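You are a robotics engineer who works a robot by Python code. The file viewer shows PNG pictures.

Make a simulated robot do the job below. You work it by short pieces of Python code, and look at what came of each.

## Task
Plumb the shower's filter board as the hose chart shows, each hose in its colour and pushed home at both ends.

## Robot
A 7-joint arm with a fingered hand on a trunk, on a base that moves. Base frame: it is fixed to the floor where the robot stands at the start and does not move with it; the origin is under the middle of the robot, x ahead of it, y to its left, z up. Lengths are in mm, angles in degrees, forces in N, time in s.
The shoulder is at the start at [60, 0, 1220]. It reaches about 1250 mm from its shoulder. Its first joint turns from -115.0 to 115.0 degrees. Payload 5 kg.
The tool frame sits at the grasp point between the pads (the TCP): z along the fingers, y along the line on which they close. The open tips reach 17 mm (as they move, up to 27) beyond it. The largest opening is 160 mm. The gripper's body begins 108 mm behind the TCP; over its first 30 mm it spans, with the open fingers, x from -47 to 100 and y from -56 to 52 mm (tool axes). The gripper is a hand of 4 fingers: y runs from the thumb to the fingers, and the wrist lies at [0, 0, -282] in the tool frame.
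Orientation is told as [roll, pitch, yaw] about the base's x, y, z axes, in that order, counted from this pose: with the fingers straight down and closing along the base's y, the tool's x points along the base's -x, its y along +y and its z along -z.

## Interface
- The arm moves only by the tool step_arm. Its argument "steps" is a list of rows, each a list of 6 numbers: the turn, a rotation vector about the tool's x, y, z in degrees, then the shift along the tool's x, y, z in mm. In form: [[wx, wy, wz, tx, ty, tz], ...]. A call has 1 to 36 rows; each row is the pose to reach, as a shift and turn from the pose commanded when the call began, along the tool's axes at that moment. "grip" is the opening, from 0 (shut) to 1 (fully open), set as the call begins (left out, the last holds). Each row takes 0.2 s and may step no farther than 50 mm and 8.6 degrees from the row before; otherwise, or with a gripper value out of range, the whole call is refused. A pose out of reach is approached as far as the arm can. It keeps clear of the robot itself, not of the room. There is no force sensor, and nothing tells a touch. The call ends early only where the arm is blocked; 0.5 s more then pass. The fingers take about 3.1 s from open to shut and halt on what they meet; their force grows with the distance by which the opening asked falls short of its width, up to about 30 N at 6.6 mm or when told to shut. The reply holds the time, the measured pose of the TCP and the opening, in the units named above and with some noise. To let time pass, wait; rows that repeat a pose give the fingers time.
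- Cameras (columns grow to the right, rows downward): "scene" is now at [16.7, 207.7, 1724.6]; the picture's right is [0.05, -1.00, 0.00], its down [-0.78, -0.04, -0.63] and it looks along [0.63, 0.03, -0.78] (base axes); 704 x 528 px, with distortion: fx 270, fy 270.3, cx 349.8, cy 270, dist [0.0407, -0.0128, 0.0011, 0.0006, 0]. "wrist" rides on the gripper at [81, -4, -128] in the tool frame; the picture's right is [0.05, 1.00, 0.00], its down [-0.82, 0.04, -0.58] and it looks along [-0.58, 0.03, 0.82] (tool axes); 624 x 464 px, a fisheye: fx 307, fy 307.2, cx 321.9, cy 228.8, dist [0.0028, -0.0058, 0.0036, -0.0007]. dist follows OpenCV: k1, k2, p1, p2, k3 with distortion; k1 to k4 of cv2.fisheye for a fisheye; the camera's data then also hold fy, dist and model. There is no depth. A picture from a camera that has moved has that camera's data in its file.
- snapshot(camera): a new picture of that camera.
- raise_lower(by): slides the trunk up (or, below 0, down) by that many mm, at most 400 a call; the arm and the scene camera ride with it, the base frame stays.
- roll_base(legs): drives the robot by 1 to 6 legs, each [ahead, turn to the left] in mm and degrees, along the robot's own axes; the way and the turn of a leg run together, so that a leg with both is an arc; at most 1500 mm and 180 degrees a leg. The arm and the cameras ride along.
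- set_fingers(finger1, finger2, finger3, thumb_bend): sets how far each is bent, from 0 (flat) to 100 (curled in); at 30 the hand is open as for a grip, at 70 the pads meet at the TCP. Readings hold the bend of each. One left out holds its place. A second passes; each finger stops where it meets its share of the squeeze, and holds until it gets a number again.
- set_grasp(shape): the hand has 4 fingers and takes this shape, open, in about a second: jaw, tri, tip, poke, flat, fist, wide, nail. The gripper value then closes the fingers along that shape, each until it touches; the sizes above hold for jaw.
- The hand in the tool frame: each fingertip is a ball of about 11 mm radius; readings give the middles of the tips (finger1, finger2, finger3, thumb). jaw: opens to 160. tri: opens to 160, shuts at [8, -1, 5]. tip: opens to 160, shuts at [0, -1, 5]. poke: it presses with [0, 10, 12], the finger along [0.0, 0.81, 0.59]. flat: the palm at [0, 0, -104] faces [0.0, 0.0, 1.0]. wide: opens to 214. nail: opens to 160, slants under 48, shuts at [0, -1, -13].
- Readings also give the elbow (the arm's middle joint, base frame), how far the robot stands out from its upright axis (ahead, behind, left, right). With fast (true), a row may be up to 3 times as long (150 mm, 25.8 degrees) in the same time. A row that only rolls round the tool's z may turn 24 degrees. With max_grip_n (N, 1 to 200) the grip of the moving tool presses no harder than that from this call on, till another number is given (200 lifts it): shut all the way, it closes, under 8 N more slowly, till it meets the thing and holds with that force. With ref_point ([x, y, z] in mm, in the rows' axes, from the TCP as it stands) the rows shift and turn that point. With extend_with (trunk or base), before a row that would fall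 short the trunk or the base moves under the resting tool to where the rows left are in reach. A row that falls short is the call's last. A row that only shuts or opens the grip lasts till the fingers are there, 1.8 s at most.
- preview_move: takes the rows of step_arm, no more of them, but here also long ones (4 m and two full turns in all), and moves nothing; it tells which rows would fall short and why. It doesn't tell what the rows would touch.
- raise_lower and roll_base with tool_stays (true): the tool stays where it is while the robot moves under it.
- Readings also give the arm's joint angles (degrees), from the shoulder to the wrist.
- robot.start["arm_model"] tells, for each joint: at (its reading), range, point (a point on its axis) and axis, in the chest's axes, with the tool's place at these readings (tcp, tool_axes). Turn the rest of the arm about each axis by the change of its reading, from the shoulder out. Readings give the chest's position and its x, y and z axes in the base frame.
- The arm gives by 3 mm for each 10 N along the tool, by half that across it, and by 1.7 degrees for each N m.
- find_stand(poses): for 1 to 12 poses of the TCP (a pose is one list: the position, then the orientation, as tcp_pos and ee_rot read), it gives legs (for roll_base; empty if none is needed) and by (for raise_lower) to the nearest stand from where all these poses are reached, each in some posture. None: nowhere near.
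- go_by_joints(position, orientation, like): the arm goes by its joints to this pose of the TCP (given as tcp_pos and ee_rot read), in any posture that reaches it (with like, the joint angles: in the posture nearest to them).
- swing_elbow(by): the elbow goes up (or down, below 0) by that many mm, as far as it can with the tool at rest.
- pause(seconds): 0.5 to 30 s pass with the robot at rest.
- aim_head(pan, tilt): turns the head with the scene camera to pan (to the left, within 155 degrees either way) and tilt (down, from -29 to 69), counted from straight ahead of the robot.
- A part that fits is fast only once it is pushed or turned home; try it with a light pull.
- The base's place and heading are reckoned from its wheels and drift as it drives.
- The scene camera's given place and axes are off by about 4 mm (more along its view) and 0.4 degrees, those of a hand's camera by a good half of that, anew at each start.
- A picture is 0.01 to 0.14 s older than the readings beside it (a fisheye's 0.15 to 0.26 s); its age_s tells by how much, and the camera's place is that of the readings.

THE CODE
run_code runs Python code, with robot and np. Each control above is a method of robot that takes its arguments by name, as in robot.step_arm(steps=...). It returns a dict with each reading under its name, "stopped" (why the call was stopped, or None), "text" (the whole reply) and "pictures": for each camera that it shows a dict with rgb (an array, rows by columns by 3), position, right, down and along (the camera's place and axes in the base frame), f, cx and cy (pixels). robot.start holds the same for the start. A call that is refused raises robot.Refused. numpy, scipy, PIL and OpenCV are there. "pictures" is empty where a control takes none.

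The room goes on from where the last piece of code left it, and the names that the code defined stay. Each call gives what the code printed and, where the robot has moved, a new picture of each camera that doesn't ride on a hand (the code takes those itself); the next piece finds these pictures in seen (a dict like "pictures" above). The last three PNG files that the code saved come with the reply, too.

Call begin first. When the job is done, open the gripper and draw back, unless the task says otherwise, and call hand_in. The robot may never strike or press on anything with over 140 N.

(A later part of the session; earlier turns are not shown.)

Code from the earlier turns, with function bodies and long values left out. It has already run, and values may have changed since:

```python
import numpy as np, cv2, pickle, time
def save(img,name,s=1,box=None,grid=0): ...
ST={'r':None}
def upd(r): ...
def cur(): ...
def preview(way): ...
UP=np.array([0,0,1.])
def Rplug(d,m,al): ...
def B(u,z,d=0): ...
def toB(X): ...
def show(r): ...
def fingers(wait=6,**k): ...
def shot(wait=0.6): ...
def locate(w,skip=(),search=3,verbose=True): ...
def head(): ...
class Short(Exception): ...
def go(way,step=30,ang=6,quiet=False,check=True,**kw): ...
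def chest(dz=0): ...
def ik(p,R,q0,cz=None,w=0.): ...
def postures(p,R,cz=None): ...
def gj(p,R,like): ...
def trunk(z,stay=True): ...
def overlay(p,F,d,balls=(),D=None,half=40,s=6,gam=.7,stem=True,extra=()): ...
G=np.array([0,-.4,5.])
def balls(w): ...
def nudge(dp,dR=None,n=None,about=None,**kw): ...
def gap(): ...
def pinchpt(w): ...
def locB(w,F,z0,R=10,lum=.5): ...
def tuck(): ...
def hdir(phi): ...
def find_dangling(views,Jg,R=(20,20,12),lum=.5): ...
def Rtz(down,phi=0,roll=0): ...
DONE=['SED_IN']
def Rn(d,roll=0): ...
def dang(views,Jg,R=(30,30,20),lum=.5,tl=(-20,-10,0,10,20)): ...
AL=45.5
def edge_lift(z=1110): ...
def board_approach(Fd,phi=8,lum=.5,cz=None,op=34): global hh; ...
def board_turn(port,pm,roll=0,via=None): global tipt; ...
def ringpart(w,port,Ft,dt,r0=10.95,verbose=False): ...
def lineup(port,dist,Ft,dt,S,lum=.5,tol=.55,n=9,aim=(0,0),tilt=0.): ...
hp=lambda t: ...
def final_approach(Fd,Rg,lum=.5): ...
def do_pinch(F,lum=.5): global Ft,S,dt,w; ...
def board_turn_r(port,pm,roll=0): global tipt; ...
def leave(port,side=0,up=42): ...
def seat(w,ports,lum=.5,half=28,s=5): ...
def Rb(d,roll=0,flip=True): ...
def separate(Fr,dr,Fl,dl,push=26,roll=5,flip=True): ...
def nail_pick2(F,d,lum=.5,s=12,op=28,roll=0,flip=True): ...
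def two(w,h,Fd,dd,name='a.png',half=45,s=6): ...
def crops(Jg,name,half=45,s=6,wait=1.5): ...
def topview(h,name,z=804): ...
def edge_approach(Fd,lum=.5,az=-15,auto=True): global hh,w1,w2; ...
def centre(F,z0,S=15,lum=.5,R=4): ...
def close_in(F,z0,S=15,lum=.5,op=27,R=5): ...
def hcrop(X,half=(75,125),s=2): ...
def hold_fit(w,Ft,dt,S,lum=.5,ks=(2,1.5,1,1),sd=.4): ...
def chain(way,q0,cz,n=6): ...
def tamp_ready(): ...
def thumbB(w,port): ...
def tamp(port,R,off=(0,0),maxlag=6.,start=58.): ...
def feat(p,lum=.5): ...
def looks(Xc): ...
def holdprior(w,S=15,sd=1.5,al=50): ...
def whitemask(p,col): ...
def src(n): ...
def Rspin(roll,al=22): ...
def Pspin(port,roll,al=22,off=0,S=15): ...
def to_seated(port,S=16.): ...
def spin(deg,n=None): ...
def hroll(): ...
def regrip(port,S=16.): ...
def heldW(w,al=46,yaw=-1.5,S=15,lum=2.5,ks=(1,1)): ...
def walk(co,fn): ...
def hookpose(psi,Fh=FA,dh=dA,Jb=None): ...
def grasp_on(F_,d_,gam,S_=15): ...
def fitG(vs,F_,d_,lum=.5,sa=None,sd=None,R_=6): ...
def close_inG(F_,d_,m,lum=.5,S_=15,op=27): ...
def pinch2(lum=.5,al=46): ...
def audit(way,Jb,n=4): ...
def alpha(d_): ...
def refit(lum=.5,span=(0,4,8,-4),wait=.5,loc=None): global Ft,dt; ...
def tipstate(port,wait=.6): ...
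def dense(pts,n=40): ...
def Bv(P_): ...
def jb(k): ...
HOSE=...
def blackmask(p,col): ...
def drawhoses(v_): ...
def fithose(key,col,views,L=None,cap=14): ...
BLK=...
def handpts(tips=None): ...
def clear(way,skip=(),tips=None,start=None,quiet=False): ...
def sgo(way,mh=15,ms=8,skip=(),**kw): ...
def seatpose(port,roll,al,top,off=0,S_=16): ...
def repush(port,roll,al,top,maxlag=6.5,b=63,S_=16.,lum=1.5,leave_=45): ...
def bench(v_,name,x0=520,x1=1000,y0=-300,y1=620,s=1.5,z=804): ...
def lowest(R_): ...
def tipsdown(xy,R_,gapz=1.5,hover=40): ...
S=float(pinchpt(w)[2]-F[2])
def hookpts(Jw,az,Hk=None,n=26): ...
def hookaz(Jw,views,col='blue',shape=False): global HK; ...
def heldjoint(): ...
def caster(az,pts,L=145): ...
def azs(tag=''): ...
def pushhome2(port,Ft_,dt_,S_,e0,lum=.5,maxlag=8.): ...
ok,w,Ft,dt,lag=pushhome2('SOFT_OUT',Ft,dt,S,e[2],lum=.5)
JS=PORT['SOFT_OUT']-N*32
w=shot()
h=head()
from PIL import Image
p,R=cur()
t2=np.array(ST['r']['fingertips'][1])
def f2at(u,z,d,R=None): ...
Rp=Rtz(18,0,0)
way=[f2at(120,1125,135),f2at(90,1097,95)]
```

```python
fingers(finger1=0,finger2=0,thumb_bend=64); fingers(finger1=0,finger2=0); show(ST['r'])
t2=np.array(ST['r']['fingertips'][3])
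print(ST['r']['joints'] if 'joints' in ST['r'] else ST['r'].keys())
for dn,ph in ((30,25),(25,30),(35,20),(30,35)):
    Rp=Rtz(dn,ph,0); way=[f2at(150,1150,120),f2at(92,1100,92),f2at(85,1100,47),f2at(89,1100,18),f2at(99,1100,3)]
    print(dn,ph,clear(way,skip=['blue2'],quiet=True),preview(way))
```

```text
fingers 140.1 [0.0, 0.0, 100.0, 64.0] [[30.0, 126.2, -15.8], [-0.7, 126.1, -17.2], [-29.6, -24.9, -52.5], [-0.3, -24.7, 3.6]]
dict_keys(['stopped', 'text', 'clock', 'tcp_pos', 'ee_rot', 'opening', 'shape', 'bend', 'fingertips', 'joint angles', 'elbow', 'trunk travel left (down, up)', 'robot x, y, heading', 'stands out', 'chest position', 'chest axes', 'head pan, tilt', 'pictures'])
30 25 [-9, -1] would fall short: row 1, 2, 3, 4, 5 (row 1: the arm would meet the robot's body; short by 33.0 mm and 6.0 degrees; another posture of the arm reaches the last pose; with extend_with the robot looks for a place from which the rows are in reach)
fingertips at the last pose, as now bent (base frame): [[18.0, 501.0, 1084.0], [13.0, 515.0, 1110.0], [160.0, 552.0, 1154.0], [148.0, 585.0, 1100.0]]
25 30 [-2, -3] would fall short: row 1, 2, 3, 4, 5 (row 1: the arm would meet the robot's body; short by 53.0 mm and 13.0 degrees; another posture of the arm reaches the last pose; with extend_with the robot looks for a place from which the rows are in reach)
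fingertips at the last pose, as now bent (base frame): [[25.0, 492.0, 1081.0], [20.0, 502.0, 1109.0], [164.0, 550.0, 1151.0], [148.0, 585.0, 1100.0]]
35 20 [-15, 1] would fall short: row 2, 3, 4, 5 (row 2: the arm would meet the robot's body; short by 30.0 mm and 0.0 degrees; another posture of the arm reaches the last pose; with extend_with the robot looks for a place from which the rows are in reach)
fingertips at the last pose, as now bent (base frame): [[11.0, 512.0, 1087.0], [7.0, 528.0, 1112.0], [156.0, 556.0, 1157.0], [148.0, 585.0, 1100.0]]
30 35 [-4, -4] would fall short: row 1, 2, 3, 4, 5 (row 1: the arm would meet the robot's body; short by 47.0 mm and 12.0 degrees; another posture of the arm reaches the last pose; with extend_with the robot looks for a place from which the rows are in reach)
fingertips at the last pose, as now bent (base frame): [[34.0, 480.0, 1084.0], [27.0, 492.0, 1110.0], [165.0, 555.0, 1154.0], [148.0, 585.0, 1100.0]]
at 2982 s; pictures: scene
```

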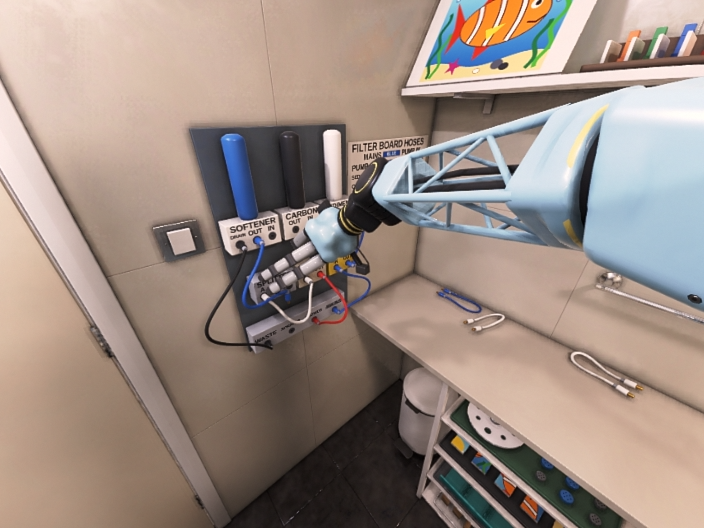

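```python
r=ST['r']
for k in ['joint angles','elbow','trunk travel left (down, up)','chest position','chest axes','tcp_pos']: print(k,r[k])
print([(j['range']) for j in robot.start['arm_model']['joints']] if 'joints' in robot.start['arm_model'] else robot.start['arm_model'])
import inspect
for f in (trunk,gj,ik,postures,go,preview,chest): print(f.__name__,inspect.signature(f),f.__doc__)
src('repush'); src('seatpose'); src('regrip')
```

```text
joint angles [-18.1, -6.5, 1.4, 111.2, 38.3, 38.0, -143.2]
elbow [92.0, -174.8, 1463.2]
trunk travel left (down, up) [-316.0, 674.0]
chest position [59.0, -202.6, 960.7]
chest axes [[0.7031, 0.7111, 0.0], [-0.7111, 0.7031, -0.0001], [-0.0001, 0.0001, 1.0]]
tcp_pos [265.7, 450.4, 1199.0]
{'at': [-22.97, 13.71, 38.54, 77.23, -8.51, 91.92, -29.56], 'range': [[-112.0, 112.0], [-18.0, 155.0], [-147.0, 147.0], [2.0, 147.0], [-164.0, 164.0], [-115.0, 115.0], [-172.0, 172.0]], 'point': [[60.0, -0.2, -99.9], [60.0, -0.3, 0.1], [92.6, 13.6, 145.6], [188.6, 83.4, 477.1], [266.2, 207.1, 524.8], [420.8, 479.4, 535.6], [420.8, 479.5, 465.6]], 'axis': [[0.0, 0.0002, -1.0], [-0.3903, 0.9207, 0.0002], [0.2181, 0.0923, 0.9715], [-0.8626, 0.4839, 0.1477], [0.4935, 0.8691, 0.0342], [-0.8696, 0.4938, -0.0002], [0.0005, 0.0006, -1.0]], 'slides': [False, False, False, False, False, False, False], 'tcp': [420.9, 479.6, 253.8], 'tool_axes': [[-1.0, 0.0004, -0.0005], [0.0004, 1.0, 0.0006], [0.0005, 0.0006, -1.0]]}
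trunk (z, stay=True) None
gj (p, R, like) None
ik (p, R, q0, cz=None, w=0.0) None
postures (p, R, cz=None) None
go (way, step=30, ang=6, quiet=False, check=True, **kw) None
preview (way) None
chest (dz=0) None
at 2982 s; pictures: none, as the robot has not moved
```

```python
trunk(1120); print(ST['r']['joint angles'],ST['r']['elbow'])
for dn,ph in ((25,20),(20,25),(25,30),(20,15)):
    Rp=Rtz(dn,ph,0); way=[f2at(150,1150,120),f2at(92,1100,92),f2at(85,1100,47),f2at(89,1100,18),f2at(97,1100,6)]
    print(dn,ph); clear(way,skip=['blue2']); print(preview(way))
```

```text
t 2984.9 pos [ 265.8  450.2 1198.4] rot [  0.2 -48.   95.2] open 140.1 q [ -20.4   -1.4   -0.8  123.9   59.9   25.9 -168.5] elbow [ 113.1 -130.9 1599.6] chestz 1097.5 stop None
[-20.4, -1.4, -0.8, 123.9, 59.9, 25.9, -168.5] [113.1, -130.9, 1599.6]
25 20
  leg 0 (90, 'thumb', 'plug SOFT_OUT', [193.0, 1169.0, 121.0]) (110, 'thumb', 'top', [244.0, 1192.0, 123.0])
  leg 1 (58, 'thumb', 'black', [92.0, 1100.0, 92.0]) (85, 'thumb', 'mid', [92.0, 1100.0, 92.0])
  leg 2 (23, 'thumb', 'black', [85.0, 1100.0, 47.0]) (46, 'thumb', 'mid', [106.0, 1107.0, 56.0])
  leg 3 (7, 'f3', 'black', [74.0, 1144.0, 50.0]) (18, 'thumb', 'mid', [110.0, 1107.0, 27.0])
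  leg 4 (-4, 'f3', 'black', [82.0, 1144.0, 38.0]) (4, 'thumb', 'mid', [118.0, 1107.0, 15.0])
would fall short: row 1, 2, 3, 4, 5 (row 1: joint 1, 2, 7 at its end (1 is at the shoulder); short by 70.0 mm and 13.0 degrees; another posture of the arm reaches the last pose; with extend_with the robot looks for a place from which the rows are in reach)
fingertips at the last pose, as now bent (base frame): [[8.0, 514.0, 1081.0], [5.0, 525.0, 1109.0], [156.0, 546.0, 1151.0], [145.0, 584.0, 1100.0]]
20 25
  leg 0 (90, 'thumb', 'plug SOFT_OUT', [193.0, 1169.0, 121.0]) (110, 'thumb', 'top', [244.0, 1192.0, 123.0])
  leg 1 (58, 'thumb', 'black', [92.0, 1100.0, 92.0]) (85, 'thumb', 'mid', [92.0, 1100.0, 92.0])
  leg 2 (23, 'thumb', 'black', [85.0, 1100.0, 47.0]) (44, 'thumb', 'mid', [107.0, 1106.0, 54.0])
  leg 3 (11, 'f3', 'black', [79.0, 1142.0, 55.0]) (16, 'thumb', 'mid', [111.0, 1106.0, 25.0])
  leg 4 (2, 'f3', 'black', [87.0, 1142.0, 43.0]) (2, 'thumb', 'mid', [119.0, 1106.0, 13.0])
would fall short: row 1, 2, 3, 4, 5 (row 1: joint 1, 2, 7 at its end (1 is at the shoulder); short by 74.0 mm and 19.0 degrees; another posture of the arm reaches the last pose; with extend_with the robot looks for a place from which the rows are in reach)
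fingertips at the last pose, as now bent (base frame): [[14.0, 504.0, 1078.0], [11.0, 512.0, 1107.0], [161.0, 543.0, 1148.0], [145.0, 584.0, 1100.0]]
25 30
  leg 0 (90, 'thumb', 'plug SOFT_OUT', [188.0, 1166.0, 121.0]) (110, 'thumb', 'top', [244.0, 1192.0, 123.0])
  leg 1 (58, 'thumb', 'black', [92.0, 1100.0, 92.0]) (84, 'thumb', 'mid', [103.0, 1103.0, 95.0])
  leg 2 (23, 'thumb', 'black', [85.0, 1100.0, 47.0]) (42, 'thumb', 'mid', [107.0, 1107.0, 52.0])
  leg 3 (9, 'f3', 'black', [80.0, 1144.0, 52.0]) (14, 'thumb', 'mid', [111.0, 1107.0, 23.0])
  leg 4 (-1, 'f3', 'black', [88.0, 1144.0, 40.0]) (0, 'thumb', 'mid', [119.0, 1107.0, 11.0])
would fall short: row 1, 2, 3, 4, 5 (row 1: joint 1, 2, 7 at its end (1 is at the shoulder); short by 73.0 mm and 17.0 degrees; another posture of the arm reaches the last pose; with extend_with the robot looks for a place from which the rows are in reach)
fingertips at the last pose, as now bent (base frame): [[23.0, 491.0, 1081.0], [17.0, 501.0, 1109.0], [162.0, 549.0, 1151.0], [145.0, 584.0, 1100.0]]
20 15
  leg 0 (90, 'thumb', 'plug SOFT_OUT', [193.0, 1169.0, 121.0]) (110, 'thumb', 'top', [244.0, 1192.0, 123.0])
  leg 1 (58, 'thumb', 'black', [92.0, 1100.0, 92.0]) (85, 'thumb', 'mid', [92.0, 1100.0, 92.0])
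  leg 2 (23, 'thumb', 'black', [85.0, 1100.0, 47.0]) (47, 'thumb', 'mid', [95.0, 1103.0, 53.0])
  leg 3 (9, 'f3', 'black', [73.0, 1142.0, 52.0]) (20, 'thumb', 'mid', [110.0, 1106.0, 29.0])
  leg 4 (-3, 'f3', 'black', [81.0, 1142.0, 40.0]) (6, 'thumb', 'mid', [118.0, 1106.0, 17.0])
would fall short: row 1, 2, 3, 4, 5 (row 1: joint 1, 2, 7 at its end (1 is at the shoulder); short by 75.0 mm and 16.0 degrees; another posture of the arm reaches the last pose; with extend_with the robot looks for a place from which the rows are in reach)
fingertips at the last pose, as now bent (base frame): [[2.0, 528.0, 1078.0], [1.0, 537.0, 1107.0], [153.0, 541.0, 1148.0], [145.0, 584.0, 1100.0]]
at 2985 s; pictures: scene
```

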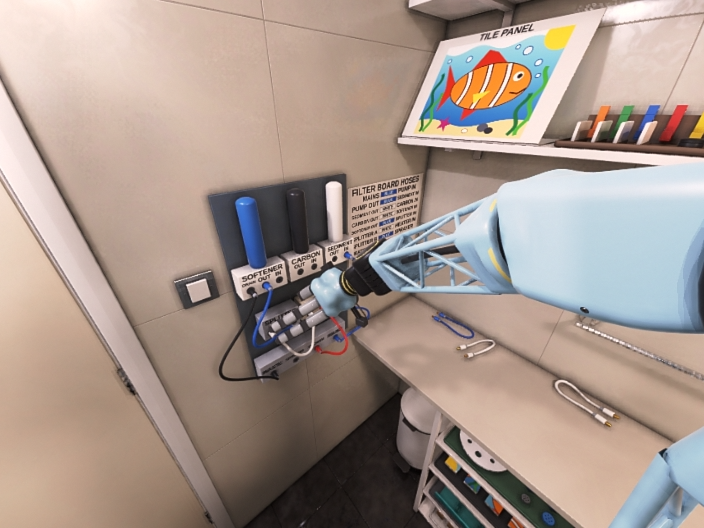

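```python
trunk(800); print(ST['r']['joint angles'],ST['r']['elbow'])
for dn,ph in ((25,20),(35,20),(25,30),(35,30),(42,25)):
    Rp=Rtz(dn,ph,0); way=[f2at(150,1150,110),f2at(92,1100,88),f2at(85,1100,47),f2at(89,1100,18),f2at(97,1100,6)]
    print(dn,ph,clear(way,skip=['blue2'],quiet=True)); print(preview(way))
```

```text
t 2990.0 pos [ 267.2  449.7 1199.1] rot [  0.2 -48.   95.3] open 140.1 q [ -17.8   -6.3    1.6   90.8   27.8   55.  -128.2] elbow [  92.6 -169.7 1298.2] chestz 800.7 stop None
[-17.8, -6.3, 1.6, 90.8, 27.8, 55.0, -128.2] [92.6, -169.7, 1298.2]
25 20 [-4, 4]
every row is in reach
fingertips at the last pose, as now bent (base frame): [[7.0, 515.0, 1080.0], [4.0, 526.0, 1108.0], [155.0, 547.0, 1151.0], [144.0, 584.0, 1099.0]]
35 20 [-12, 4]
every row is in reach
fingertips at the last pose, as now bent (base frame): [[8.0, 512.0, 1086.0], [3.0, 528.0, 1111.0], [152.0, 556.0, 1157.0], [144.0, 584.0, 1099.0]]
25 30 [-1, 0]
would fall short: row 2, 3, 4, 5 (row 2: the arm would meet the robot's body; short by 35.0 mm and 0.0 degrees; another posture of the arm reaches the last pose; with extend_with the robot looks for a place from which the rows are in reach)
fingertips at the last pose, as now bent (base frame): [[21.0, 492.0, 1080.0], [16.0, 502.0, 1108.0], [161.0, 549.0, 1151.0], [144.0, 584.0, 1099.0]]
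35 30 [-10, 1]
every row is in reach
fingertips at the last pose, as now bent (base frame): [[22.0, 489.0, 1086.0], [15.0, 504.0, 1111.0], [157.0, 558.0, 1157.0], [144.0, 584.0, 1099.0]]
42 25 [-13, 3]
every row is in reach
fingertips at the last pose, as now bent (base frame): [[15.0, 499.0, 1090.0], [8.0, 517.0, 1113.0], [152.0, 563.0, 1160.0], [144.0, 584.0, 1099.0]]
at 2990 s; pictures: scene
```

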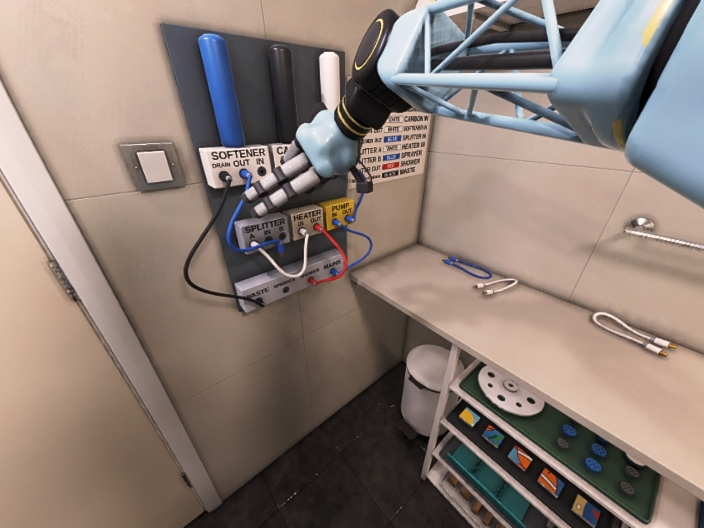

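```python
fingers(finger3=0); fingers(finger3=0); fingers(finger3=0); show(ST['r'])
Rp=Rtz(24,20,0); way=[f2at(150,1150,110),f2at(92,1100,90)]
clear([f2at(85,1100,47),f2at(89,1100,18),f2at(95,1100,6)],skip=['blue2'],start=way[-1])
sgo(way,mh=10)
w=shot(); h=head(); print(hookaz(JS,[w,h]))
save(w['rgb'],'a.png'); Image.fromarray(h['rgb'][120:330,150:400]).resize((1000,840),Image.LANCZOS).save('b.png')
```

```text
fingers 137.8 [0.0, 0.0, 0.0, 64.0] [[30.0, 126.2, -15.8], [-0.7, 126.1, -17.2], [-30.1, 126.7, -15.9], [-0.6, -22.2, 2.5]]
  leg 0 (22, 'thumb', 'black', [83.0, 1100.0, 49.0]) (48, 'thumb', 'mid', [104.0, 1107.0, 58.0])
  leg 1 (19, 'thumb', 'black', [86.0, 1100.0, 30.0]) (21, 'thumb', 'mid', [108.0, 1107.0, 29.0])
  leg 2 (25, 'thumb', 'black', [90.0, 1100.0, 14.0]) (7, 'thumb', 'mid', [114.0, 1107.0, 17.0])
Traceback (most recent call last):
  File "code338", line 4, in <module>
    sgo(way,mh=10)
    ~~~^^^^^^^^^^^
  File "code290", line 52, in sgo
    for wp in way: go([wp],**kw)
                   ~~^^^^^^^^^^^
Short: preview: would fall short: row 1 (row 1: the arm would meet the robot's body; short by 4.0 mm and 1.0 degrees; another posture of the arm reaches the last pose; with extend_with the robot looks for a place from which the rows are in reach)
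at 2999 s; pictures: scene
```

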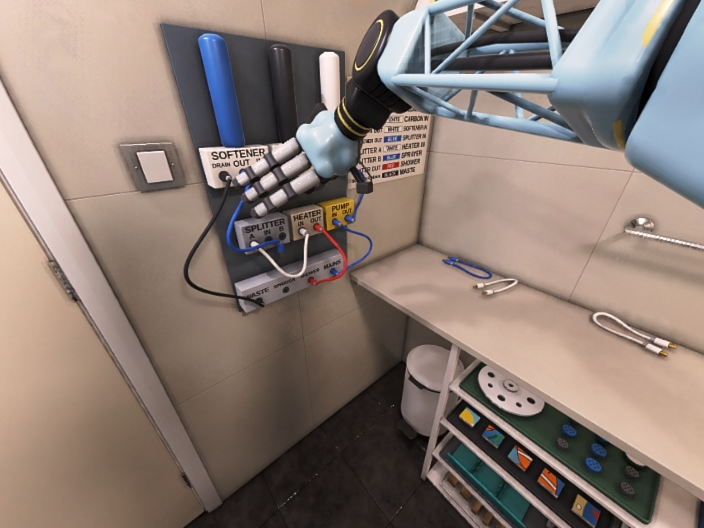

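```python
t2=np.array(ST['r']['fingertips'][3])
Rp=Rtz(31,17,0); way=[f2at(150,1150,105),f2at(92,1100,88)]
clear([f2at(85,1100,47),f2at(89,1100,18),f2at(95,1100,6)],skip=['blue2'],start=way[-1])
sgo(way,mh=8)
w=shot(); h=head(); print(hookaz(JS,[w,h]))
save(w['rgb'],'a.png'); Image.fromarray(h['rgb'][120:330,150:400]).resize((1000,840),Image.LANCZOS).save('b.png')
```

```text
leg 0 (23, 'thumb', 'black', [85.0, 1099.0, 47.0]) (47, 'thumb', 'mid', [95.0, 1104.0, 52.0])
  leg 1 (21, 'thumb', 'black', [86.0, 1099.0, 38.0]) (19, 'thumb', 'mid', [110.0, 1108.0, 27.0])
  leg 2 (27, 'thumb', 'black', [92.0, 1099.0, 12.0]) (6, 'thumb', 'mid', [116.0, 1108.0, 15.0])
(np.float64(-165.0), 5.1755098095461145)
at 3001 s; pictures: scene, a.png, b.png
```

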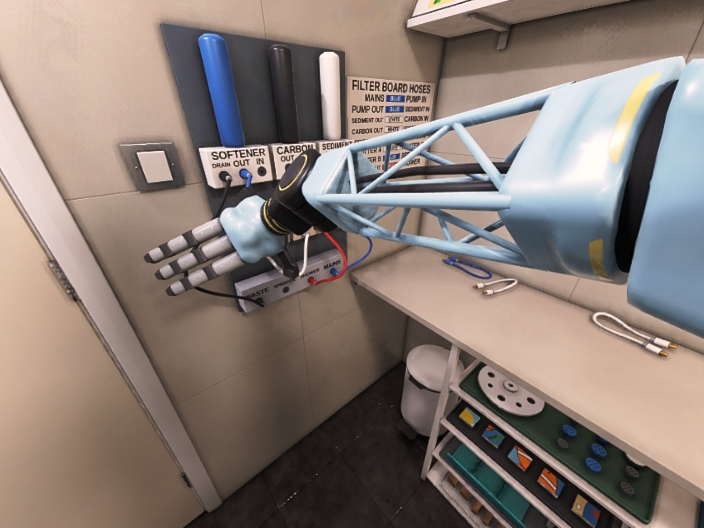

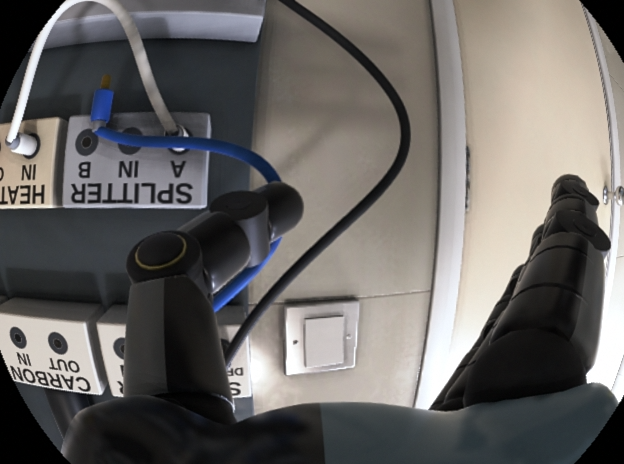

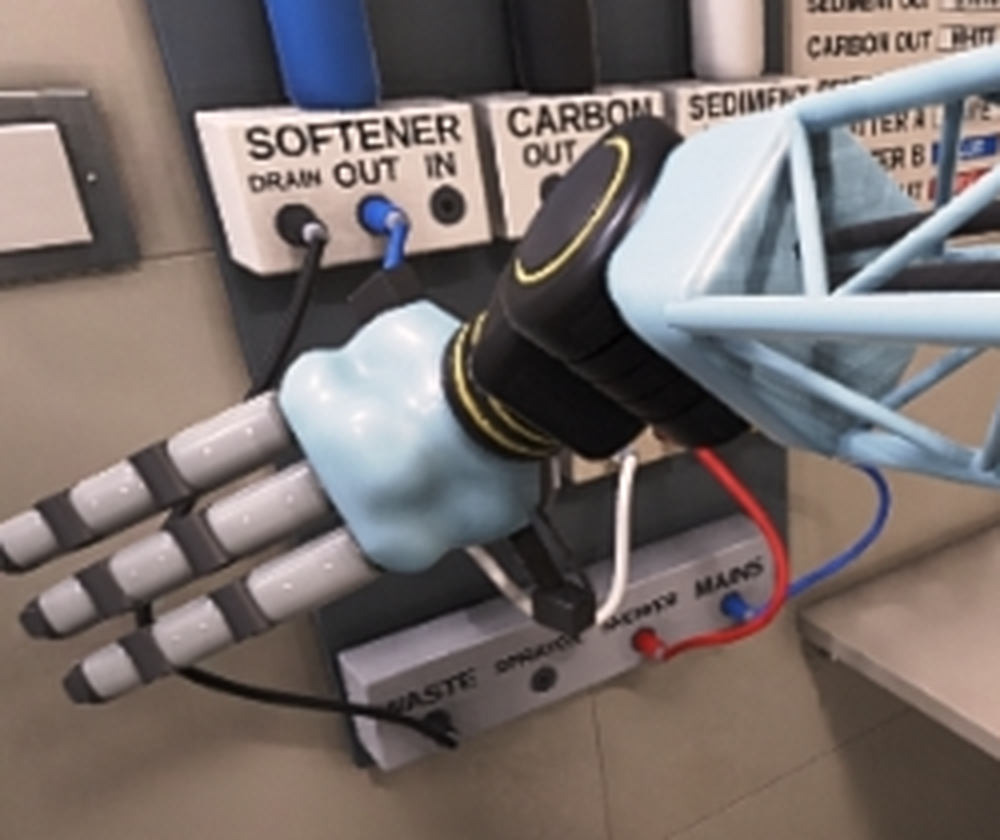

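```python
ims=[]
for q in ((87,1100,62),(85,1100,42),(88,1100,22)):
    go([f2at(*q)],step=3,quiet=True); w=shot(1); print(q,hookaz(JS,[w])); ims.append(w['rgb'])
save(np.hstack(ims),'a.png')
```

```text
(87, 1100, 62) (np.float64(-174.0), 3.1057369574029114)
(85, 1100, 42) (np.float64(177.0), 3.6872422206828457)
(88, 1100, 22) (np.float64(162.0), 4.016035123221571)
at 3010 s; pictures: scene, a.png
```

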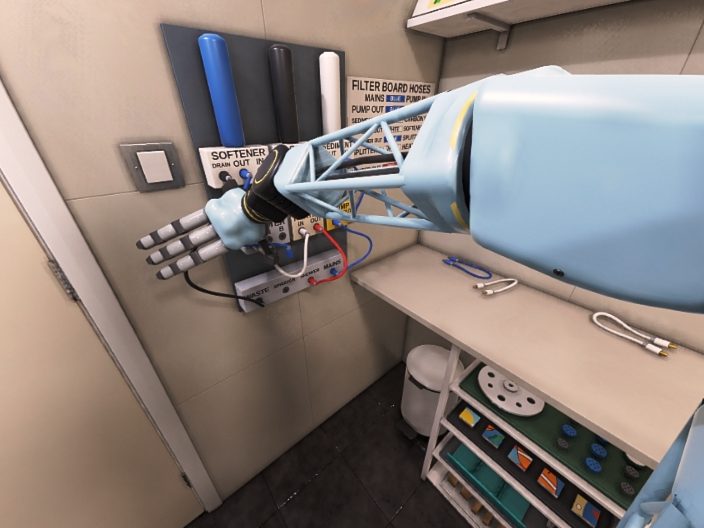

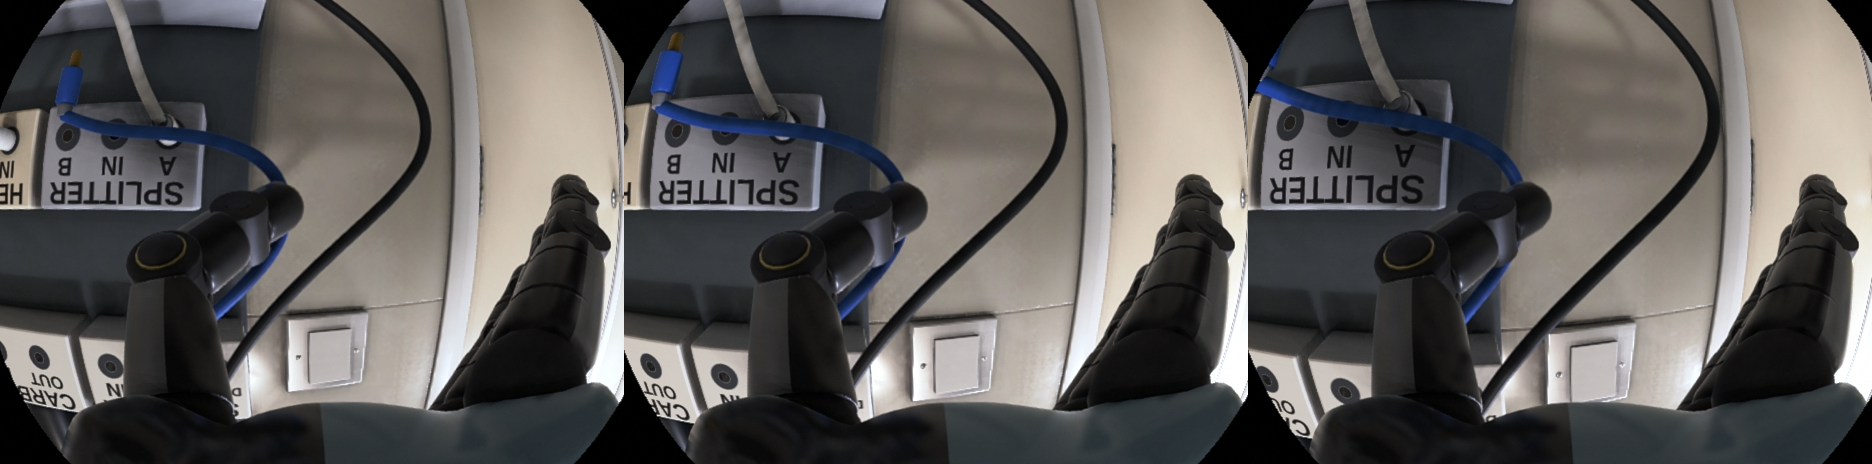

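```python
ims=[]
for q in ((92,1100,12),(96,1103,4)):
    go([f2at(*q)],step=3,quiet=True); w=shot(1); print(q,hookaz(JS,[w])); ims.append(w['rgb'])
go([f2at(88,1103,40)],step=8,quiet=True); go([f2at(92,1110,85)],step=15,quiet=True)
w=shot(1); print(hookaz(JS,[w])); ims.append(w['rgb'])
save(np.hstack(ims),'a.png')
```

```text
(92, 1100, 12) (np.float64(156.0), 3.5513800831453706)
(96, 1103, 4) (np.float64(150.0), 3.726031080319181)
(np.float64(165.0), 4.3571599064056)
at 3019 s; pictures: scene, a.png
```

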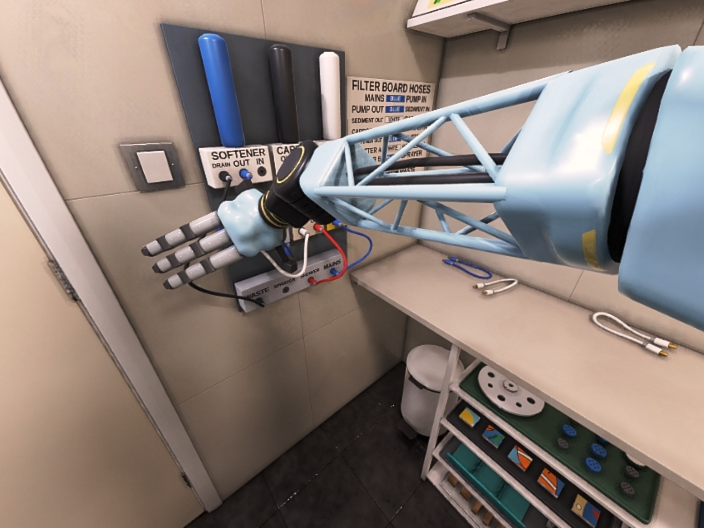

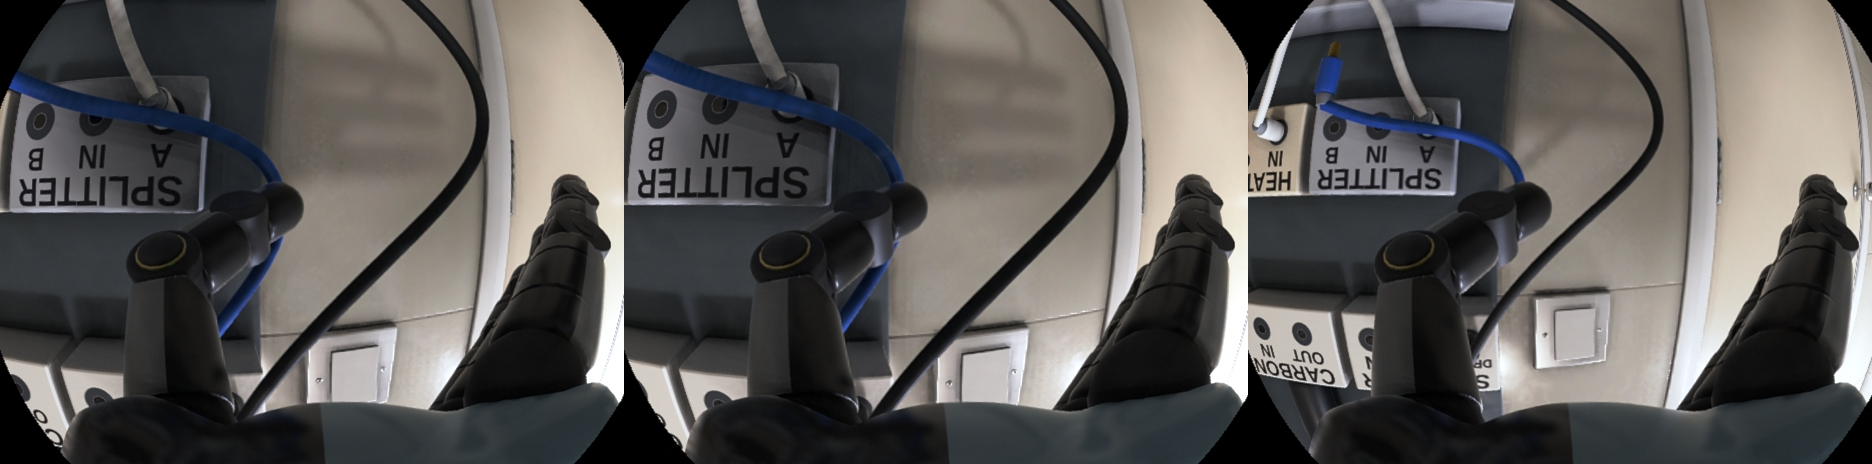

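```python
HOSE['blue2']=toB(hookpts(JS,165,n=8))
sgo([(B(170,1150,125),Rtz(36,15,0)),(B(250,1170,150),Rtz(40,10,0))],mh=8)
w=locate(shot(2),skip=DONE,verbose=False); h=head(); print(hookaz(JS,[w,h]))
az=hookaz(JS,[w,h])[0]
Fd,dd=dang([w,h],hookpts(JS,az)[-1])
save(w['rgb'],'a.png'); Image.fromarray(h['rgb'][120:330,150:400]).resize((1000,840),Image.LANCZOS).save('b.png')
```

```text
(np.float64(165.0), 0.22808214425361387)
fit F [ 269.44  534.34 1013.8 ] d [0.004, -0.052, -0.999] n 214 med px 0.173 {}
score 8.11 F [ 226.02 1013.8    46.2 ] joint [ 225.77 1045.76   44.54] d [ 0.01  0.05 -1.  ]
at 3023 s; pictures: scene, a.png, b.png
```

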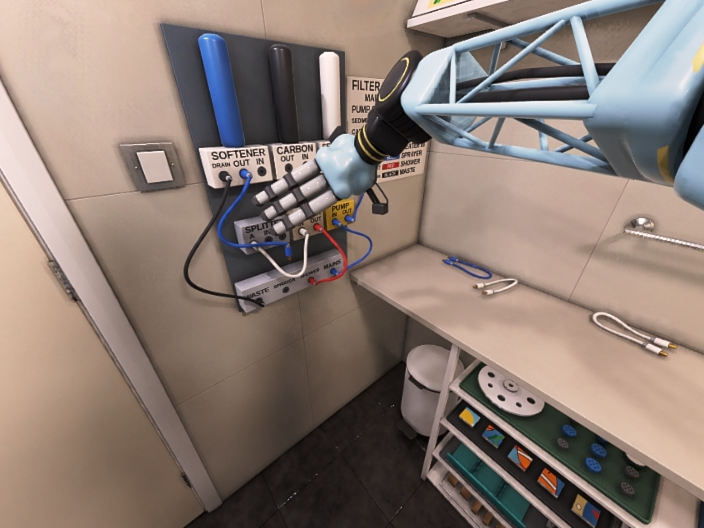

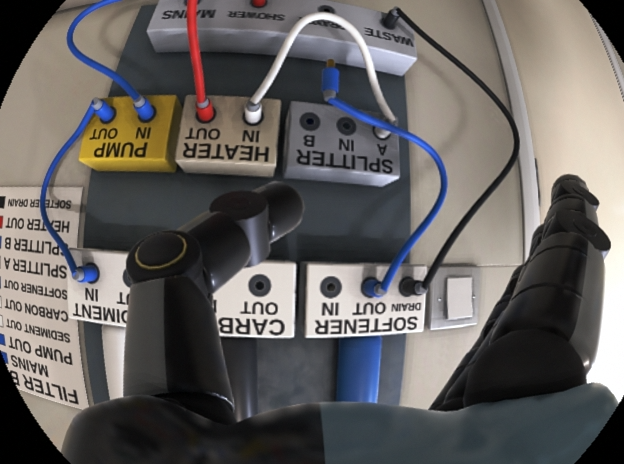

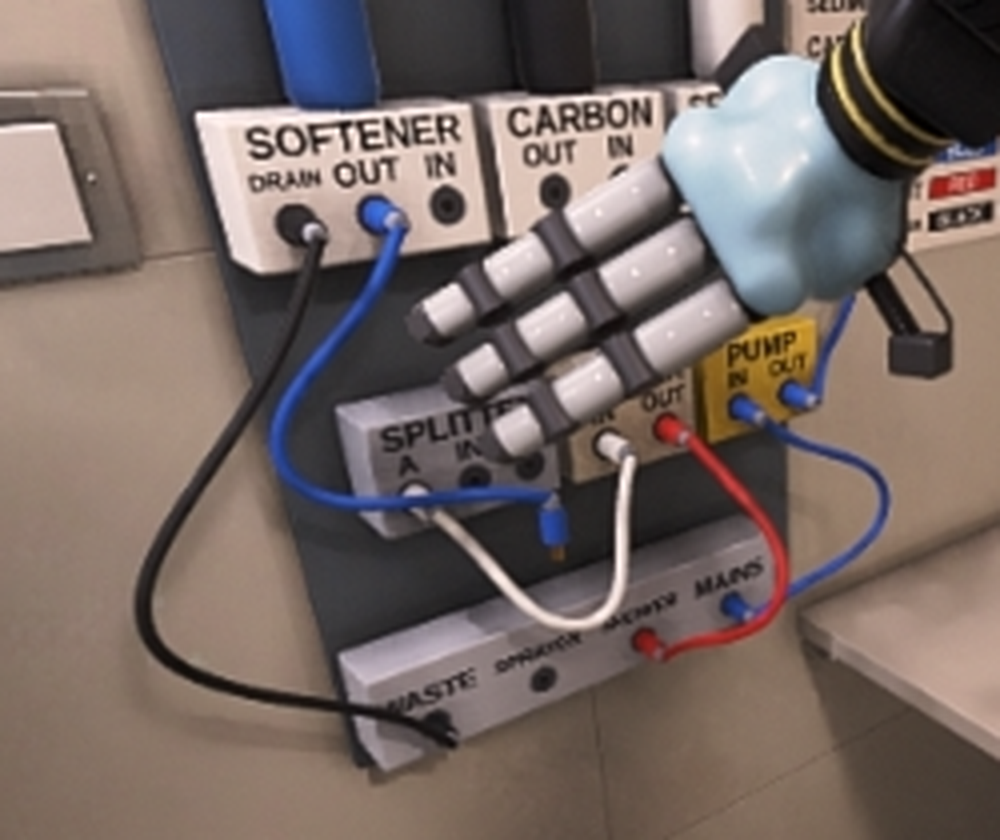

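```python
HOSE['blue2']=toB(hookpts(JS,165,n=8)); HOSE['blue2'][-1]=toB(Fd+UP*32)
print(dense(HOSE['red'],10).round(0).tolist())
TIPF=[[30,126,-16],[0,32,6],[-30,126,-16],[0,-34,4]]
TIPT=[[30,126,-16],[0,32,6],[-29.6,-24.9,-52.5],[0,-34,4]]
for ph in (-45,-35,-25,-15,0,15):
    hh=hdir(ph); Rg=Rplug(-UP,-hh,AL); P=Fd+UP*15-Rg@G
    for nm_,T in (('flat',TIPF),('tuck',TIPT)):
        print(ph,nm_); clear([(P,Rg)],tips=T,start=(P-hh*40,Rg))
print(G, AL)
```

```text
[[311.0, 880.0, 32.0], [318.0, 887.0, 61.0], [327.0, 897.0, 90.0], [337.0, 915.0, 116.0], [346.0, 940.0, 129.0], [351.0, 971.0, 124.0], [352.0, 1000.0, 109.0], [351.0, 1023.0, 88.0], [349.0, 1039.0, 61.0], [347.0, 1050.0, 32.0]]
-45 flat
  leg 0 (-13, 'thumb', 'blue2', [167.0, 1051.0, 32.0]) (7, 'thumb', 'mid', [181.0, 1041.0, 20.0])
-45 tuck
  leg 0 (-13, 'thumb', 'blue2', [167.0, 1051.0, 32.0]) (7, 'thumb', 'mid', [181.0, 1041.0, 20.0])
-35 flat
  leg 0 (-13, 'thumb', 'blue2', [171.0, 1051.0, 34.0]) (15, 'thumb', 'mid', [198.0, 1030.0, 28.0])
-35 tuck
  leg 0 (-13, 'thumb', 'blue2', [171.0, 1051.0, 34.0]) (15, 'thumb', 'mid', [198.0, 1030.0, 28.0])
-25 flat
  leg 0 (-6, 'thumb', 'white', [175.0, 1041.0, 36.0]) (20, 'thumb', 'mid', [195.0, 1030.0, 33.0])
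-25 tuck
  leg 0 (-6, 'thumb', 'white', [175.0, 1041.0, 36.0]) (20, 'thumb', 'mid', [195.0, 1030.0, 33.0])
-15 flat
  leg 0 (-3, 'thumb', 'white', [174.0, 1041.0, 46.0]) (25, 'thumb', 'mid', [193.0, 1030.0, 38.0])
-15 tuck
  leg 0 (-3, 'thumb', 'white', [174.0, 1041.0, 46.0]) (25, 'thumb', 'mid', [193.0, 1030.0, 38.0])
0 flat
  leg 0 (-13, 'f3', 'red', [352.0, 1022.0, 92.0]) (28, 'f1', 'mid', [352.0, 1065.0, 40.0])
0 tuck
  leg 0 (2, 'f1', 'plug HEAT_OUT', [352.0, 1065.0, 40.0]) (28, 'f1', 'mid', [352.0, 1065.0, 40.0])
15 flat
  leg 0 (-15, 'f3', 'red', [351.0, 1033.0, 72.0]) (-4, 'f1', 'mid', [347.0, 1065.0, 8.0])
15 tuck
  leg 0 (-5, 'f2', 'white', [279.0, 1039.0, 43.0]) (-4, 'f1', 'mid', [347.0, 1065.0, 8.0])
[ 0.  -0.4  5. ] 45.5
at 3023 s; pictures: none, as the robot has not moved
```

```python
fingers(finger2=60,thumb_bend=60,finger3=100); tuck(); print(gap())
pm=B(250,1150,165)
hh=hdir(-7); Rg=Rplug(-UP,-hh,AL); P=Fd+UP*15-Rg@G
way=[(pm,Rtz(40,0,40)),(pm,Rtz(35,10,90)),(pm,Rtz(38,5,179)),(P-hh*55+UP*50,Rg)]
clear(way); print(preview(way))
clear([(P-hh*35+UP*10,Rg),(P-hh*18,Rg)],start=way[-1])
```

```text
fingers 147.4 [0.0, 60.0, 99.0, 60.0] [[30.0, 126.2, -15.8], [0.7, 30.5, 6.6], [-29.5, -24.9, -51.5], [0.0, -31.7, 3.9]]
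62.26250878337621
  leg 0 (93, 'f1', 'black', [134.0, 1205.0, 140.0]) (128, 'f1', 'top', [134.0, 1205.0, 140.0])
  leg 1 (76, 'f1', 'blue2', [179.0, 1249.0, 118.0]) (100, 'f1', 'top', [210.0, 1262.0, 112.0])
  leg 2 (88, 'f1', 'blue2', [220.0, 1264.0, 109.0]) (90, 'f1', 'top', [284.0, 1259.0, 102.0])
  leg 3 (47, 'thumb', 'blue2', [188.0, 1080.0, 98.0]) (85, 'thumb', 'mid', [188.0, 1080.0, 98.0])
would fall short: row 2, 3, 4, 5, 6, 7, 8 (row 2: the arm would meet the robot's body; short by 12.0 mm and 23.0 degrees; another posture of the arm reaches the last pose; with extend_with the robot looks for a place from which the rows are in reach)
fingertips at the last pose, as now bent (base frame): [[383.0, 462.0, 1115.0], [289.0, 476.0, 1077.0], [222.0, 425.0, 1097.0], [227.0, 487.0, 1079.0]]
  leg 0 (24, 'thumb', 'blue2', [191.0, 1040.0, 78.0]) (65, 'thumb', 'mid', [191.0, 1040.0, 78.0])
  leg 1 (9, 'thumb', 'white', [193.0, 1030.0, 61.0]) (48, 'thumb', 'mid', [193.0, 1030.0, 61.0])
at 3029 s; pictures: scene
```

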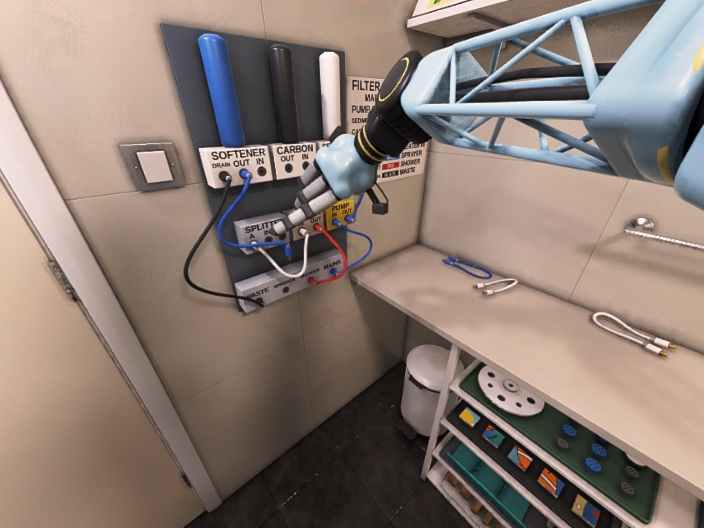

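```python
for pm in (B(255,1140,125),B(270,1140,135)):
    way=[(pm,Rtz(42,8,40)),(pm,Rtz(40,10,90)),(pm,Rtz(42,5,179)),(P-hh*55+UP*50,Rg),(P-hh*30+UP*10,Rg),(P,Rg)]
    print(clear(way[:4],quiet=True)); print(preview(way))
```

```text
[32, 41]
would fall short: row 7, 8, 9, 10 (row 7: the arm would meet the robot's body; short by 0.0 mm and 140.0 degrees; another posture of the arm reaches the last pose; with extend_with the robot looks for a place from which the rows are in reach)
fingertips at the last pose, as now bent (base frame): [[394.0, 516.0, 1065.0], [300.0, 530.0, 1027.0], [233.0, 479.0, 1047.0], [238.0, 541.0, 1029.0]]
[46, 51]
would fall short: row 7, 8, 9, 10 (row 7: the arm would meet the robot's body; short by 0.0 mm and 142.0 degrees; another posture of the arm reaches the last pose; with extend_with the robot looks for a place from which the rows are in reach)
fingertips at the last pose, as now bent (base frame): [[394.0, 516.0, 1065.0], [300.0, 530.0, 1027.0], [233.0, 479.0, 1047.0], [238.0, 541.0, 1029.0]]
at 3029 s; pictures: scene
```

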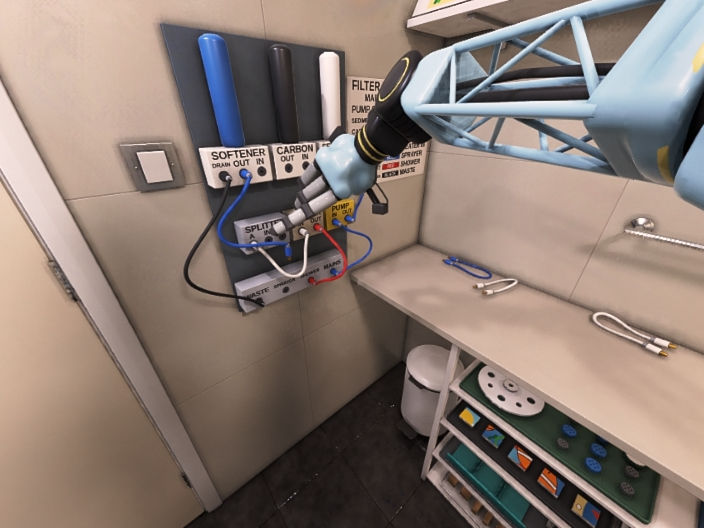

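```python
pm=B(270,1140,135)
sgo([(pm,Rtz(42,8,40)),(pm,Rtz(40,10,90)),(pm,Rtz(42,5,179))])
print(preview([(P-hh*55+UP*50,Rg),(P-hh*30+UP*10,Rg),(P,Rg)]))
sgo([(P-hh*55+UP*45,Rg)]); w1=locate(shot(1.),skip=DONE,verbose=False)
sgo([(P-hh*40+UP*8,Rg)],step=12); w2=locate(shot(1.),skip=DONE,verbose=False)
F=find_dangling([w1,w2],Fd+UP*32,R=(12,12,6))
save(np.hstack([overlay(v_,F,-UP,balls(v_),half=60,s=4) for v_ in (w1,w2)]),'c.png'); save(w2['rgb'],'a.png'); print(ST['r']['joint angles'])
```

```text
every row is in reach
fingertips at the last pose, as now bent (base frame): [[394.0, 515.0, 1064.0], [300.0, 529.0, 1027.0], [232.0, 479.0, 1047.0], [238.0, 540.0, 1029.0]]
fit F [ 269.49  534.82 1013.9 ] d [-0.004, -0.007, -1.0] n 180 med px 0.167 {}
score 7.92 F [ 226.03 1013.9    45.72]
[-4.2, -3.9, 24.4, 106.7, 7.5, 31.5, 81.5]
at 3041 s; pictures: scene, c.png, a.png
```

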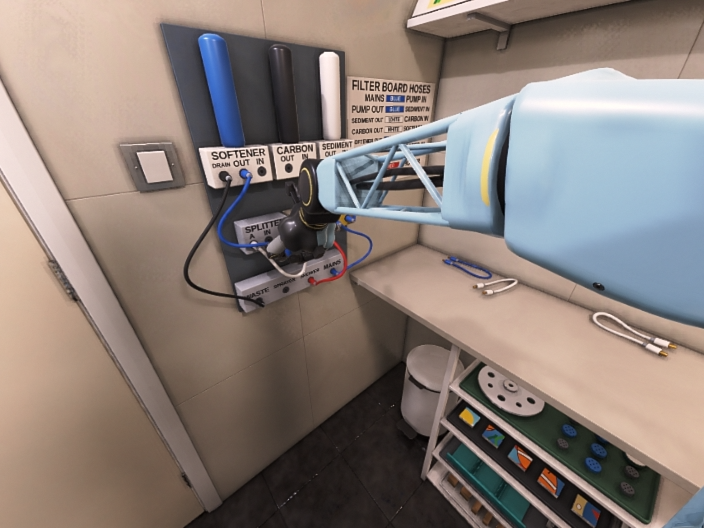

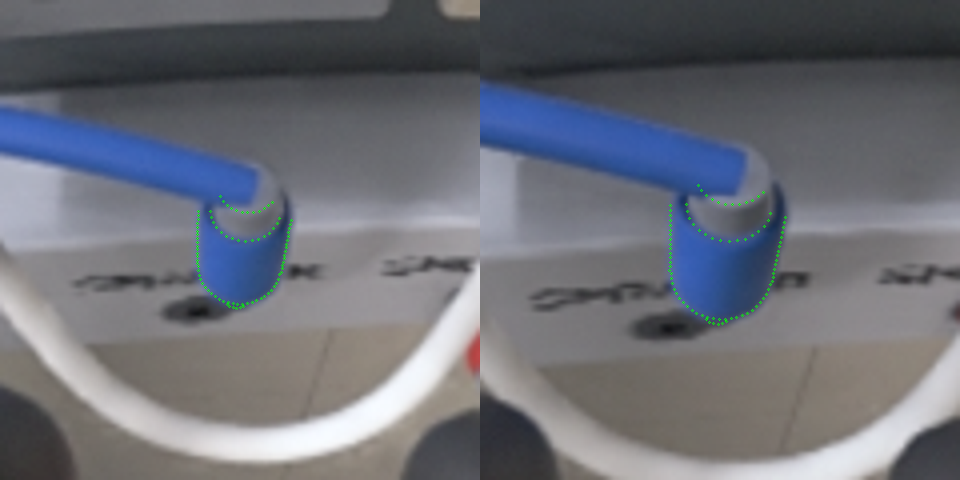

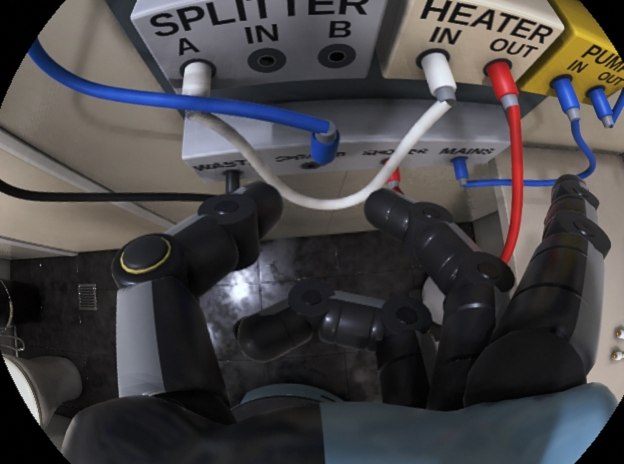

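```python
def close_inN(F,z0,S=15,lum=.5,b=63.5,R=5):
    w_=shot(); nudge(F+UP*S-pinchpt(w_)-hh*20,n=4); fingers(finger2=b,thumb_bend=b); print('gap',gap())
    w_=shot(1); F,d_=locB(w_,F,z0,R=R,lum=lum); nudge(F+UP*S-pinchpt(w_)-hh*.7,n=5)
    return centre(F,z0,S,lum,R-1)
w,F,d=close_inN(F,F[2]); show(ST['r'])
save(overlay(w,F,d,balls(w),half=60,s=5),'c.png'); save(w['rgb'],'a.png')
```

```text
gap 51.841006934665145
fit F [ 270.84  535.5  1015.59] d [-0.003, -0.012, -1.0] n 84 med px 0.139 {}
fit F [ 270.35  535.74 1013.38] d [-0.004, -0.01, -1.0] n 84 med px 0.139 {}
  err [ 1.51 -0.97 -2.07]
fit F [ 270.29  535.5  1014.21] d [-0.006, -0.01, -1.0] n 84 med px 0.167 {}
  err [-0.11 -0.59  0.41]
fingers 141.7 [0.0, 63.0, 100.0, 64.0] [[30.0, 126.2, -15.8], [-0.4, 25.1, 7.1], [-29.5, -24.9, -51.5], [0.4, -26.7, 5.2]]
at 3049 s; pictures: scene, c.png, a.png
```

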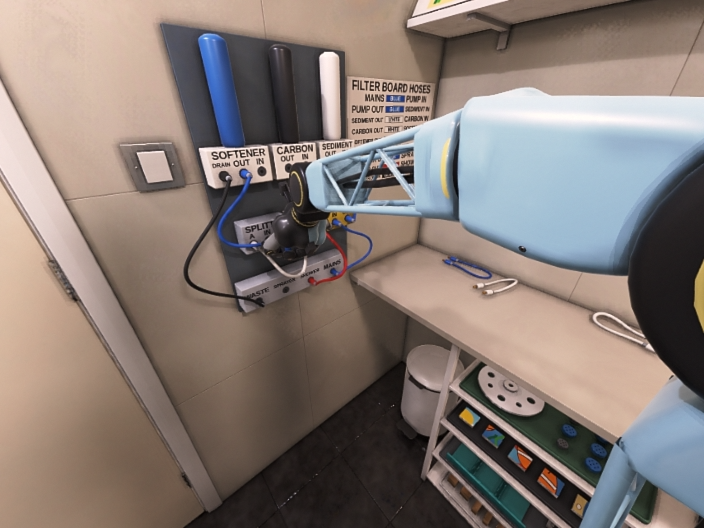

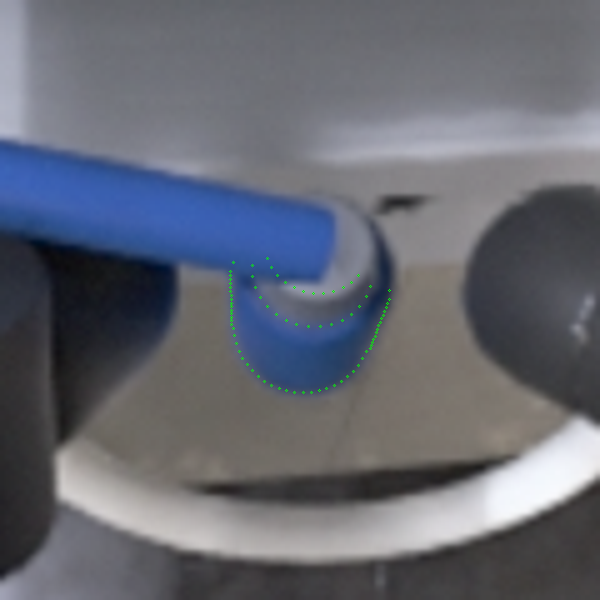

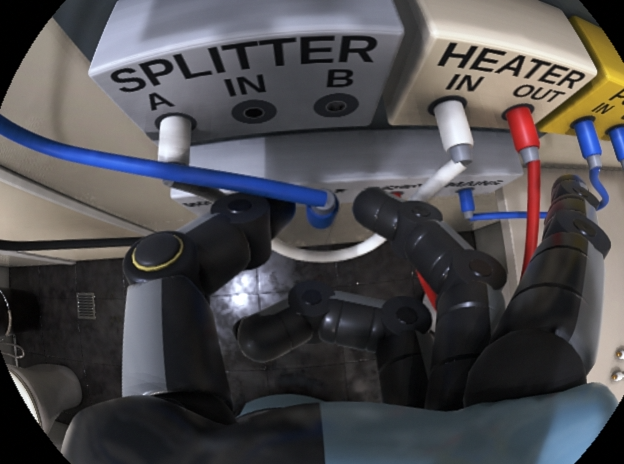

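```python
def force(n_): upd(robot.step_arm(steps=[[0]*6],max_grip_n=n_))
def pinchN(lum=.5,al=46):
    force(6); fingers(finger2=65.5,thumb_bend=66); print(gap()); fingers(finger2=67,thumb_bend=67.5); print(gap()); fingers(finger2=70,thumb_bend=70); print(gap())
    force(30); fingers(finger2=76,thumb_bend=76); show(ST['r'])
    if gap()<27: raise Short('nothing held')
    w_=shot(); F_,d_=heldW(w_,al,S=S,lum=lum,ks=(1.5,1,1)); return w_,F_,d_
S=float(pinchpt(w)[2]-F[2]); print(S)
w,Ft,dt=pinchN()
save(w['rgb'],'a.png'); print(Ft,dt,gap())
```

```text
14.58536122205021
42.3219801049053
35.96067296366964
35.59297683532525
fingers 115.8 [0.0, 67.0, 100.0, 80.0] [[30.0, 126.2, -15.8], [0.1, 16.1, 7.2], [-29.5, -24.9, -51.5], [-0.1, -0.7, -4.1]]
Traceback (most recent call last):
  File "code349", line 8, in <module>
    w,Ft,dt=pinchN()
            ~~~~~~^^
  File "code349", line 5, in pinchN
    if gap()<27: raise Short('nothing held')
                 ^^^^^^^^^^^^^^^^^^^^^^^^^^^
Short: nothing held
at 3057 s; pictures: scene
```

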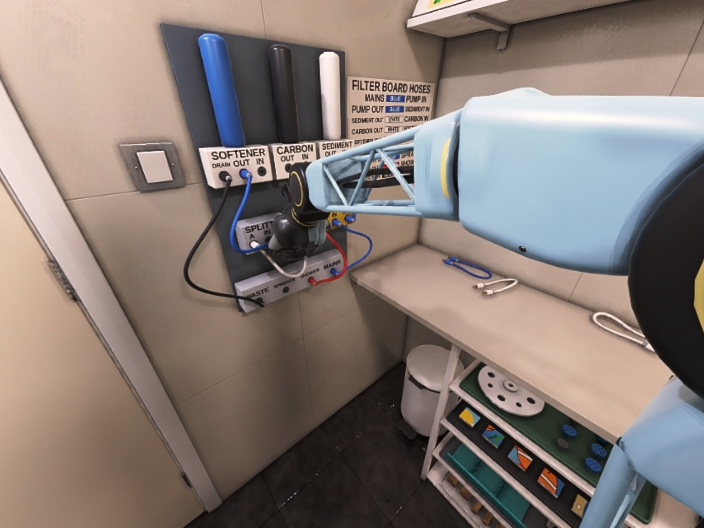

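```python
w=shot(2); h=head(); print(hookaz(JS,[w,h]))
save(w['rgb'],'a.png'); Image.fromarray(h['rgb'][120:330,150:400]).resize((1000,840),Image.LANCZOS).save('b.png')
```

```text
(np.float64(-159.0), 2.5916353005172463)
at 3062 s; pictures: scene, a.png, b.png
```

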